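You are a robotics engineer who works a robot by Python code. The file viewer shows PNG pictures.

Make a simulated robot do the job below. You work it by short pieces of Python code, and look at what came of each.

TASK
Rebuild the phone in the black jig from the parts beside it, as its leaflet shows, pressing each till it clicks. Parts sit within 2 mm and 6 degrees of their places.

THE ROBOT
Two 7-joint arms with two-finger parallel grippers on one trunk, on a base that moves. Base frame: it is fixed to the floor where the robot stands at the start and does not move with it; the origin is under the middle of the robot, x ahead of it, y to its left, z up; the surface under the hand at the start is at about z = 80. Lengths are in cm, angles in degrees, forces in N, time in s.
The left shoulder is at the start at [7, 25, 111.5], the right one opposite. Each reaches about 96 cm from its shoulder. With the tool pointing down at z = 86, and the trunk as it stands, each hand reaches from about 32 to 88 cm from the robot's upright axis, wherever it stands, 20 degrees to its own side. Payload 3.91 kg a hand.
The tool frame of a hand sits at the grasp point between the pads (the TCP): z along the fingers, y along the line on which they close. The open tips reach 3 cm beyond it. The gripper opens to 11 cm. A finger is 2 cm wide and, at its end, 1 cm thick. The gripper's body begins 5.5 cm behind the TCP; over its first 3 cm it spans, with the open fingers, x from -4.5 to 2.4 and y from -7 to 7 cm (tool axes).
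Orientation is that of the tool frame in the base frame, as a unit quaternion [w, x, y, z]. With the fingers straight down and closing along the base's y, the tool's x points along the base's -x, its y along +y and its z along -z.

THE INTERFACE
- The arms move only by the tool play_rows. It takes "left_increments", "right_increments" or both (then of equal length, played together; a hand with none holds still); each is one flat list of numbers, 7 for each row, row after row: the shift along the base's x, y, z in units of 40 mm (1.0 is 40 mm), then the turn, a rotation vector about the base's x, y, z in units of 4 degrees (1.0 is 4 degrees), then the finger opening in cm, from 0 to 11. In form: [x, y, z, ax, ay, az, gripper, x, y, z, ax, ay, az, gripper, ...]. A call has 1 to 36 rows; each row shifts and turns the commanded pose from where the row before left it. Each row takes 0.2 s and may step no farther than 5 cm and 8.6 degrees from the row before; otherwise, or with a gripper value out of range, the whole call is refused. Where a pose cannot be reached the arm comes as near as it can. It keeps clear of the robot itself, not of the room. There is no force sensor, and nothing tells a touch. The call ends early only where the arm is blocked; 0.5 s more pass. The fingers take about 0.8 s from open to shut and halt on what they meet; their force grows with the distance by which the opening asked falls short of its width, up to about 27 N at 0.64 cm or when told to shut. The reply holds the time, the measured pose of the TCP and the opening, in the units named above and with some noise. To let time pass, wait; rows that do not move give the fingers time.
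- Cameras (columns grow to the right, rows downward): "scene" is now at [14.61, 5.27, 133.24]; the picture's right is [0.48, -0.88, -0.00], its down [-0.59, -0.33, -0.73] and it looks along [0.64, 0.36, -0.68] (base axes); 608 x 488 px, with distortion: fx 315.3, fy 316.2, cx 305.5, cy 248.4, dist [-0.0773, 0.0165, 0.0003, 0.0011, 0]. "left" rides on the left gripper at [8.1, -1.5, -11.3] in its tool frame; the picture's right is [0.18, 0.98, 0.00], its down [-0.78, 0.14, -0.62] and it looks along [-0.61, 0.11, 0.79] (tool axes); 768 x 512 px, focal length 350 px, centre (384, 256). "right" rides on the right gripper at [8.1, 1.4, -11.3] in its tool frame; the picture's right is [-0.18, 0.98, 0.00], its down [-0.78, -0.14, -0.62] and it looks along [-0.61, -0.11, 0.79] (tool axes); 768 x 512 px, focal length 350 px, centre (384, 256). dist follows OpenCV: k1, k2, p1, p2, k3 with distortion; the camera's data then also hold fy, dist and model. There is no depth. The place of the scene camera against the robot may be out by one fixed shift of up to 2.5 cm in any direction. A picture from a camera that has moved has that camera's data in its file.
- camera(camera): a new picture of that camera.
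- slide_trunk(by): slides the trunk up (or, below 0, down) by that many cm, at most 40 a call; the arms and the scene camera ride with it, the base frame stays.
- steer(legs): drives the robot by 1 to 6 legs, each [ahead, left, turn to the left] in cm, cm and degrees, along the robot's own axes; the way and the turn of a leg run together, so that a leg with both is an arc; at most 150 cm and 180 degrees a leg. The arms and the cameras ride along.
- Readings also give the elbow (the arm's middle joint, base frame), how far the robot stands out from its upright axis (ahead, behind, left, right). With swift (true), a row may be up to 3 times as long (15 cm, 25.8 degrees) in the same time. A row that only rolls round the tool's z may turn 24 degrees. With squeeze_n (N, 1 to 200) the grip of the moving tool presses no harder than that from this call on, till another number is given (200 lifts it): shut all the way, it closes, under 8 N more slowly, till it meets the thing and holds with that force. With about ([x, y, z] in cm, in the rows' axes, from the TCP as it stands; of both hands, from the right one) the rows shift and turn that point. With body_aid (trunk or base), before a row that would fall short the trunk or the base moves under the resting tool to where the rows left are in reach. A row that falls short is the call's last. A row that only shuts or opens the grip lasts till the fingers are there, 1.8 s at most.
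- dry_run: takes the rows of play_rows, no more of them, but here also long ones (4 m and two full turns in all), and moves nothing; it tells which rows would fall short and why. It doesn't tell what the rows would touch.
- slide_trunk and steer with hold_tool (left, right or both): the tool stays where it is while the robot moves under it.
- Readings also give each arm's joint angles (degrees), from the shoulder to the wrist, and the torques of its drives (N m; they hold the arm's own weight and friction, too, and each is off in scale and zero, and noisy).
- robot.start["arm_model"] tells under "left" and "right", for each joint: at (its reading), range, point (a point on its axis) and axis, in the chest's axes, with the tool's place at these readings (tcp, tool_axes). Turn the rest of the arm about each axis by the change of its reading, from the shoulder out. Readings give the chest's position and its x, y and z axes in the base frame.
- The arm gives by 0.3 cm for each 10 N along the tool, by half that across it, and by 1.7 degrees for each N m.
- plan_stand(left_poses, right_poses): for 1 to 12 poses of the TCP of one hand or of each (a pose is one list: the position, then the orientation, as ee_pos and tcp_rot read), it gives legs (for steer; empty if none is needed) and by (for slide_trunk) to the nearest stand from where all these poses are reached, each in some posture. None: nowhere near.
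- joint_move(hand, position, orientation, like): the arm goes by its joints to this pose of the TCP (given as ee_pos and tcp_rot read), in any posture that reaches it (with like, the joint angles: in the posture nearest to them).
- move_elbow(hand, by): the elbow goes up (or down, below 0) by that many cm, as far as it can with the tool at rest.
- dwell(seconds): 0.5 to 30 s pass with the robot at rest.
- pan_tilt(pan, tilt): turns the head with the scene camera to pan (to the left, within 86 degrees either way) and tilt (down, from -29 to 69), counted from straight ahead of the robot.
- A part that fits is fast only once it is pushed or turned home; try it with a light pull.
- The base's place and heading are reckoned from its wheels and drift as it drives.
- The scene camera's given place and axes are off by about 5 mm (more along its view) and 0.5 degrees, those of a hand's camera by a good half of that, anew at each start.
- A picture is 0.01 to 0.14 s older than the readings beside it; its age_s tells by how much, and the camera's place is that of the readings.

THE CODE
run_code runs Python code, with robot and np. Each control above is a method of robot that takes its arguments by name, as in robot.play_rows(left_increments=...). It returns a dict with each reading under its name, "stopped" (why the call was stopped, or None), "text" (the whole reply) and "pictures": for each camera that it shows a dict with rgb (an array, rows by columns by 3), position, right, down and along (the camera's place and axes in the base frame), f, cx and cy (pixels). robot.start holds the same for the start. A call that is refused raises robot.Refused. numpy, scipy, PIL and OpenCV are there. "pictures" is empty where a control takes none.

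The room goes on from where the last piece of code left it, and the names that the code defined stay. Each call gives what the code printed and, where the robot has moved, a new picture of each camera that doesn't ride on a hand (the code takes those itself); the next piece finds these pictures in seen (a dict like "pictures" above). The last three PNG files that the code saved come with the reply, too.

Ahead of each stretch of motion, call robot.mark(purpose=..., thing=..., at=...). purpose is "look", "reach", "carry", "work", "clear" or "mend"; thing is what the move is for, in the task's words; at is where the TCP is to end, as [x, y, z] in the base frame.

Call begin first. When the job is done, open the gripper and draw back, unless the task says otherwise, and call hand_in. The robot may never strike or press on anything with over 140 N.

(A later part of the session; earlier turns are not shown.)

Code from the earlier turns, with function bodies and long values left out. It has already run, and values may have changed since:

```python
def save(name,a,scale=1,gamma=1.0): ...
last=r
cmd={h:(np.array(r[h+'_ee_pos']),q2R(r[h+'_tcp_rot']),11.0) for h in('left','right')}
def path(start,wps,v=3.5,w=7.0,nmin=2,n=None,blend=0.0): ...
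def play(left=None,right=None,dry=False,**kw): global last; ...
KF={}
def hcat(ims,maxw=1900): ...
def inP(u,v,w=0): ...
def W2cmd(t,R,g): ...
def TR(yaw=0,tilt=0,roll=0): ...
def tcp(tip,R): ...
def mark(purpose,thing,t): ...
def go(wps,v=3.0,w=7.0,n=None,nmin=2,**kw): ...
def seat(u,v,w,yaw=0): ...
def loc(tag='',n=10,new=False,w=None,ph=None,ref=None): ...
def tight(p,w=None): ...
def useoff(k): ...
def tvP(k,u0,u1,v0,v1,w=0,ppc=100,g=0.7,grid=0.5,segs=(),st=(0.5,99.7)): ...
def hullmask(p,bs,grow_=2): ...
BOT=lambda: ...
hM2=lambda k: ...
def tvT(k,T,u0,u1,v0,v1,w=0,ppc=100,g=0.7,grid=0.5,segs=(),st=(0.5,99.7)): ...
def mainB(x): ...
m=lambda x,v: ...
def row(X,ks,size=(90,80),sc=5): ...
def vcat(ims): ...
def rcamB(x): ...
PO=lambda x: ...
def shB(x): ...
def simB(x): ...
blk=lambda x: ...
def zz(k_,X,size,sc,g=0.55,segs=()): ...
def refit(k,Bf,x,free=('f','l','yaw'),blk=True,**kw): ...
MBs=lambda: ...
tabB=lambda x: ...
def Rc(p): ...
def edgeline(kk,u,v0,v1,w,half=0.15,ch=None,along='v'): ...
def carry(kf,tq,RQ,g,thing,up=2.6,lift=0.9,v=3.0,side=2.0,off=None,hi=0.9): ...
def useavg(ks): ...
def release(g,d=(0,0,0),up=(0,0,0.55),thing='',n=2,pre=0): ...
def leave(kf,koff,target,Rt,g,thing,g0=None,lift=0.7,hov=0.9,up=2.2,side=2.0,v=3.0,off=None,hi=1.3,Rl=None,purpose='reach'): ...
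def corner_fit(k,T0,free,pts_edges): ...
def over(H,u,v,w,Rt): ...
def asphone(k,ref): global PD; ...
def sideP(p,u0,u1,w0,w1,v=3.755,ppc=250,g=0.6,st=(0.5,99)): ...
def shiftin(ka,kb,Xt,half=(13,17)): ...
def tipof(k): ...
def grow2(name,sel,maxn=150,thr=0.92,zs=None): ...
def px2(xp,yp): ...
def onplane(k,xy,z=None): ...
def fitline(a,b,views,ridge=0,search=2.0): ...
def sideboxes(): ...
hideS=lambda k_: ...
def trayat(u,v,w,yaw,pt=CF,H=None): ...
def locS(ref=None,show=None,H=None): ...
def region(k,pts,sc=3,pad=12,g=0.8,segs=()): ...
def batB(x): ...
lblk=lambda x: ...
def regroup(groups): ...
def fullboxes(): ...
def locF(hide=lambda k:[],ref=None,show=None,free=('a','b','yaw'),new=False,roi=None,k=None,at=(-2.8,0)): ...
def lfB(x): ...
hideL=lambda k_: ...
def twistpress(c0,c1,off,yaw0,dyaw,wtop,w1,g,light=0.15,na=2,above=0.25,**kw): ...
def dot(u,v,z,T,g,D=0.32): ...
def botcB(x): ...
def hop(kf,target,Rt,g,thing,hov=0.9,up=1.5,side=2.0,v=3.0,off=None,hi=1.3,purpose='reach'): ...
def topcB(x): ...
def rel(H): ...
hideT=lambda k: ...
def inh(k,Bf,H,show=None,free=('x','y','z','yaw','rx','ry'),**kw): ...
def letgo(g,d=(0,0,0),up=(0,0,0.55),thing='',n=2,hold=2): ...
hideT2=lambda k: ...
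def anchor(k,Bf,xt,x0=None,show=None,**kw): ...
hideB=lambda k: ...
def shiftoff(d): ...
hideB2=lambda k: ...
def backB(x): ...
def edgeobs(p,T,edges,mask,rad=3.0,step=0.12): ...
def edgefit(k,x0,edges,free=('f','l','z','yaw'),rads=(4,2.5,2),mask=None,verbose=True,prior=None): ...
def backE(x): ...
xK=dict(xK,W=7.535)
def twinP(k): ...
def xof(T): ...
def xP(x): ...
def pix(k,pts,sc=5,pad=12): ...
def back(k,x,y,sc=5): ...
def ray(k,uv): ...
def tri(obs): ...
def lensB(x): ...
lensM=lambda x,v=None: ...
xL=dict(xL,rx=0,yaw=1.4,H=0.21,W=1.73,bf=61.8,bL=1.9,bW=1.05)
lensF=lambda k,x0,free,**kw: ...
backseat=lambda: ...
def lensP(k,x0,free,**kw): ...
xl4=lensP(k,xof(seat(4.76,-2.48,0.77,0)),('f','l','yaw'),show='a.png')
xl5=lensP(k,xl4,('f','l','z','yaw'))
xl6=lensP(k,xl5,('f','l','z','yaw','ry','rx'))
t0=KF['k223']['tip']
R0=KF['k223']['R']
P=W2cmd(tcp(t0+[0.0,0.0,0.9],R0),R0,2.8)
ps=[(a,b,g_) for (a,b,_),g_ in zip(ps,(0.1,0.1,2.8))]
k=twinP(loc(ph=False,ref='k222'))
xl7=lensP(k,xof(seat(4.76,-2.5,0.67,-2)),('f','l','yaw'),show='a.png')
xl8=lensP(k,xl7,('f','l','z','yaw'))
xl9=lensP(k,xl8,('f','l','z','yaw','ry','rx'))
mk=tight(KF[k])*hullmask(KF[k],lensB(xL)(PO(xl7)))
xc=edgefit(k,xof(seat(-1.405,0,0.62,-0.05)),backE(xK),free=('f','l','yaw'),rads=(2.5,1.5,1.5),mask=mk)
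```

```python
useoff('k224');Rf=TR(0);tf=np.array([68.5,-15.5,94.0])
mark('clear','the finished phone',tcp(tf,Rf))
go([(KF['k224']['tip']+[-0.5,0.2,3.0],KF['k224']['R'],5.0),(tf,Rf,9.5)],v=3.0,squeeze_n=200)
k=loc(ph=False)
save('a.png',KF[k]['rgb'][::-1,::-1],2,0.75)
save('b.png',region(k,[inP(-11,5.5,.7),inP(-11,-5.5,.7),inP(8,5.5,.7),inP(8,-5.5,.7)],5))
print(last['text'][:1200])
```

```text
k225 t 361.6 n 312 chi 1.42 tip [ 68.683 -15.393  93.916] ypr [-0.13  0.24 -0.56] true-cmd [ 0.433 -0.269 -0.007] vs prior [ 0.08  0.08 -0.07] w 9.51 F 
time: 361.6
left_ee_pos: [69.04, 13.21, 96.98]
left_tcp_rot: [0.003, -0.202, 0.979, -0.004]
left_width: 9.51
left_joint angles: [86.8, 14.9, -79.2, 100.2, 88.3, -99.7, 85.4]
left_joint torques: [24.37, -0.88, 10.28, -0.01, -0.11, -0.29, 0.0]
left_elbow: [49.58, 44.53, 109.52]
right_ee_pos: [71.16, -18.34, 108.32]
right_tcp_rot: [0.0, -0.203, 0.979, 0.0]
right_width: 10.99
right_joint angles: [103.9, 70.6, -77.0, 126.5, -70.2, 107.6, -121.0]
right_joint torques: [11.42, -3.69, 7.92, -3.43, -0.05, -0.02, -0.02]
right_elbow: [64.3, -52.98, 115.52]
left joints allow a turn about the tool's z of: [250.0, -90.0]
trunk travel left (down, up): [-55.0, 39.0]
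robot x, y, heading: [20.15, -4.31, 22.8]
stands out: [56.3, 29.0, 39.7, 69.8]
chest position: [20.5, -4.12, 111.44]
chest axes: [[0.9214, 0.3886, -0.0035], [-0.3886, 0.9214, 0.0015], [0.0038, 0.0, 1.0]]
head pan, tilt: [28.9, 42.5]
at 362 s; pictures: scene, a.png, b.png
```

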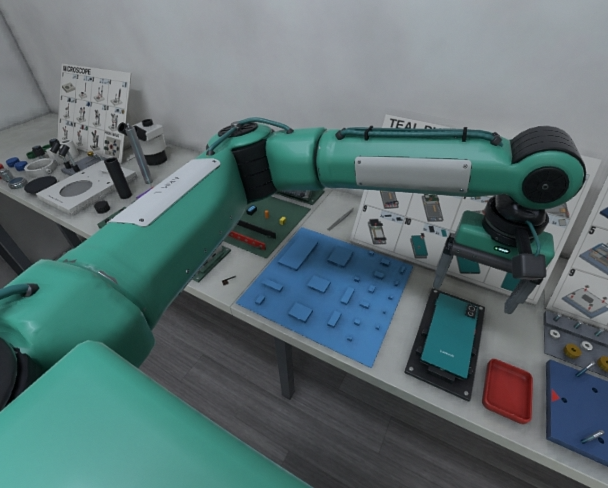

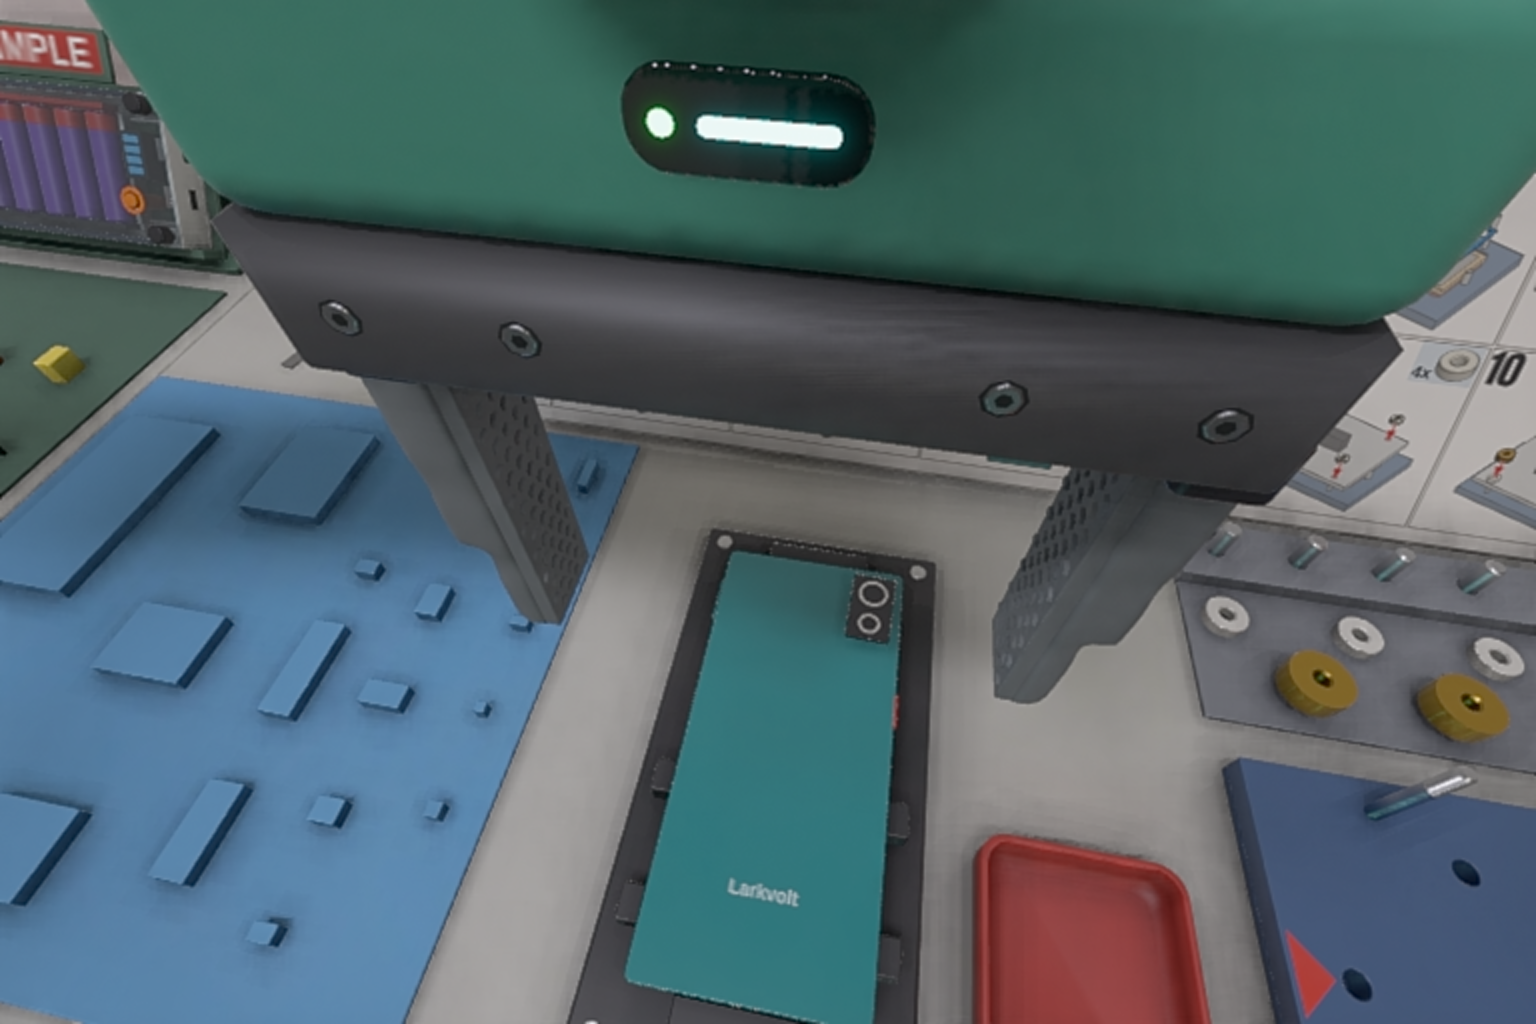

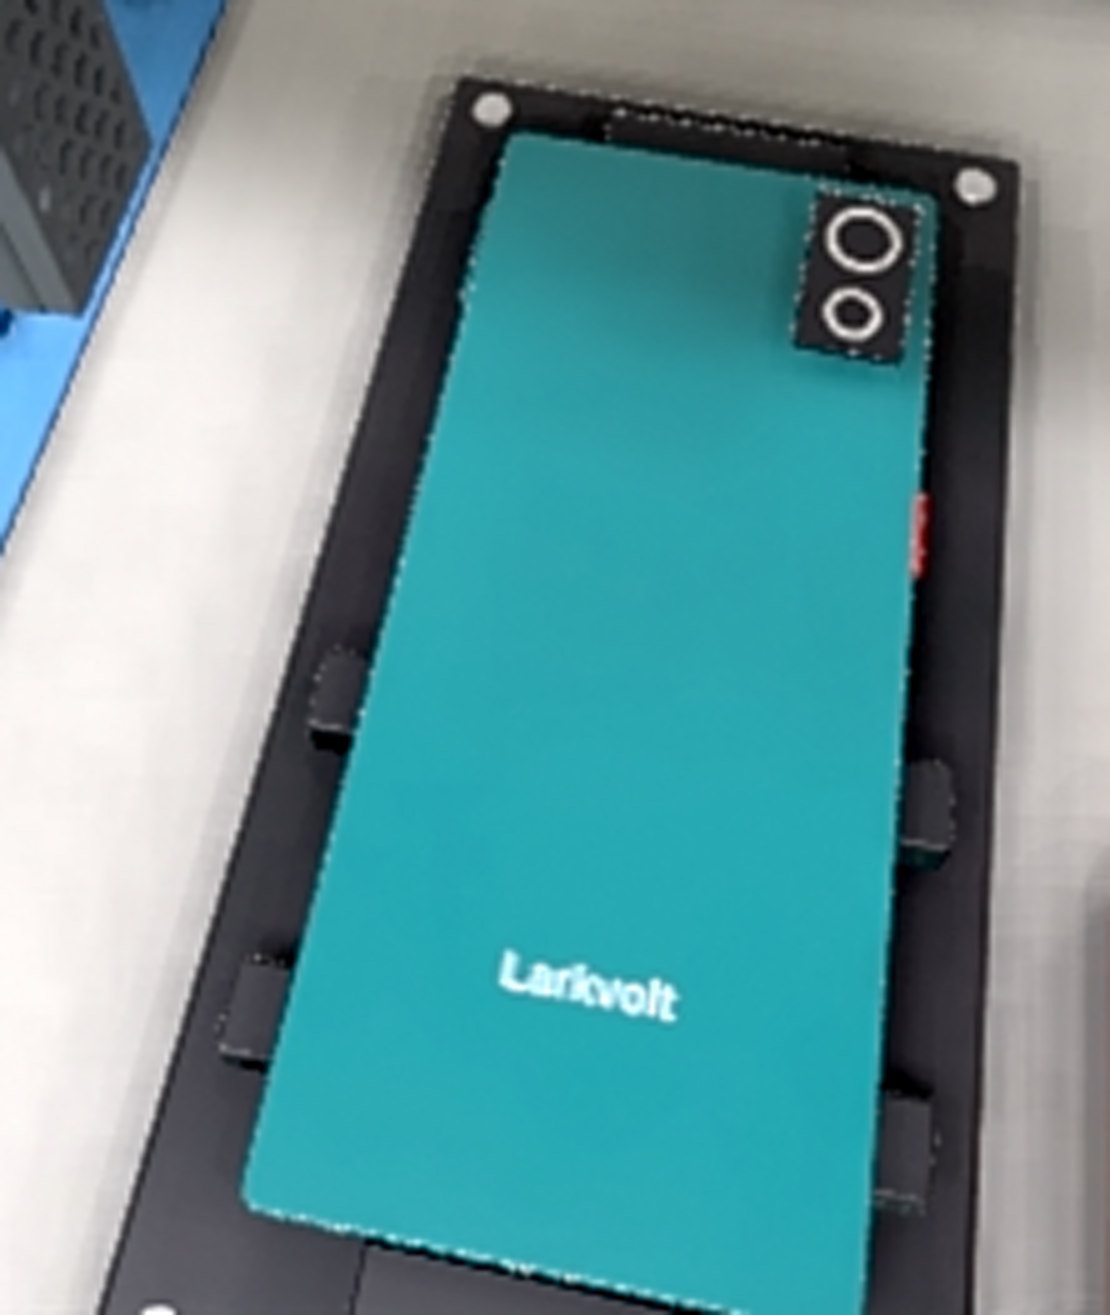

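Request:
hand_in()

```text
Handed in.
```

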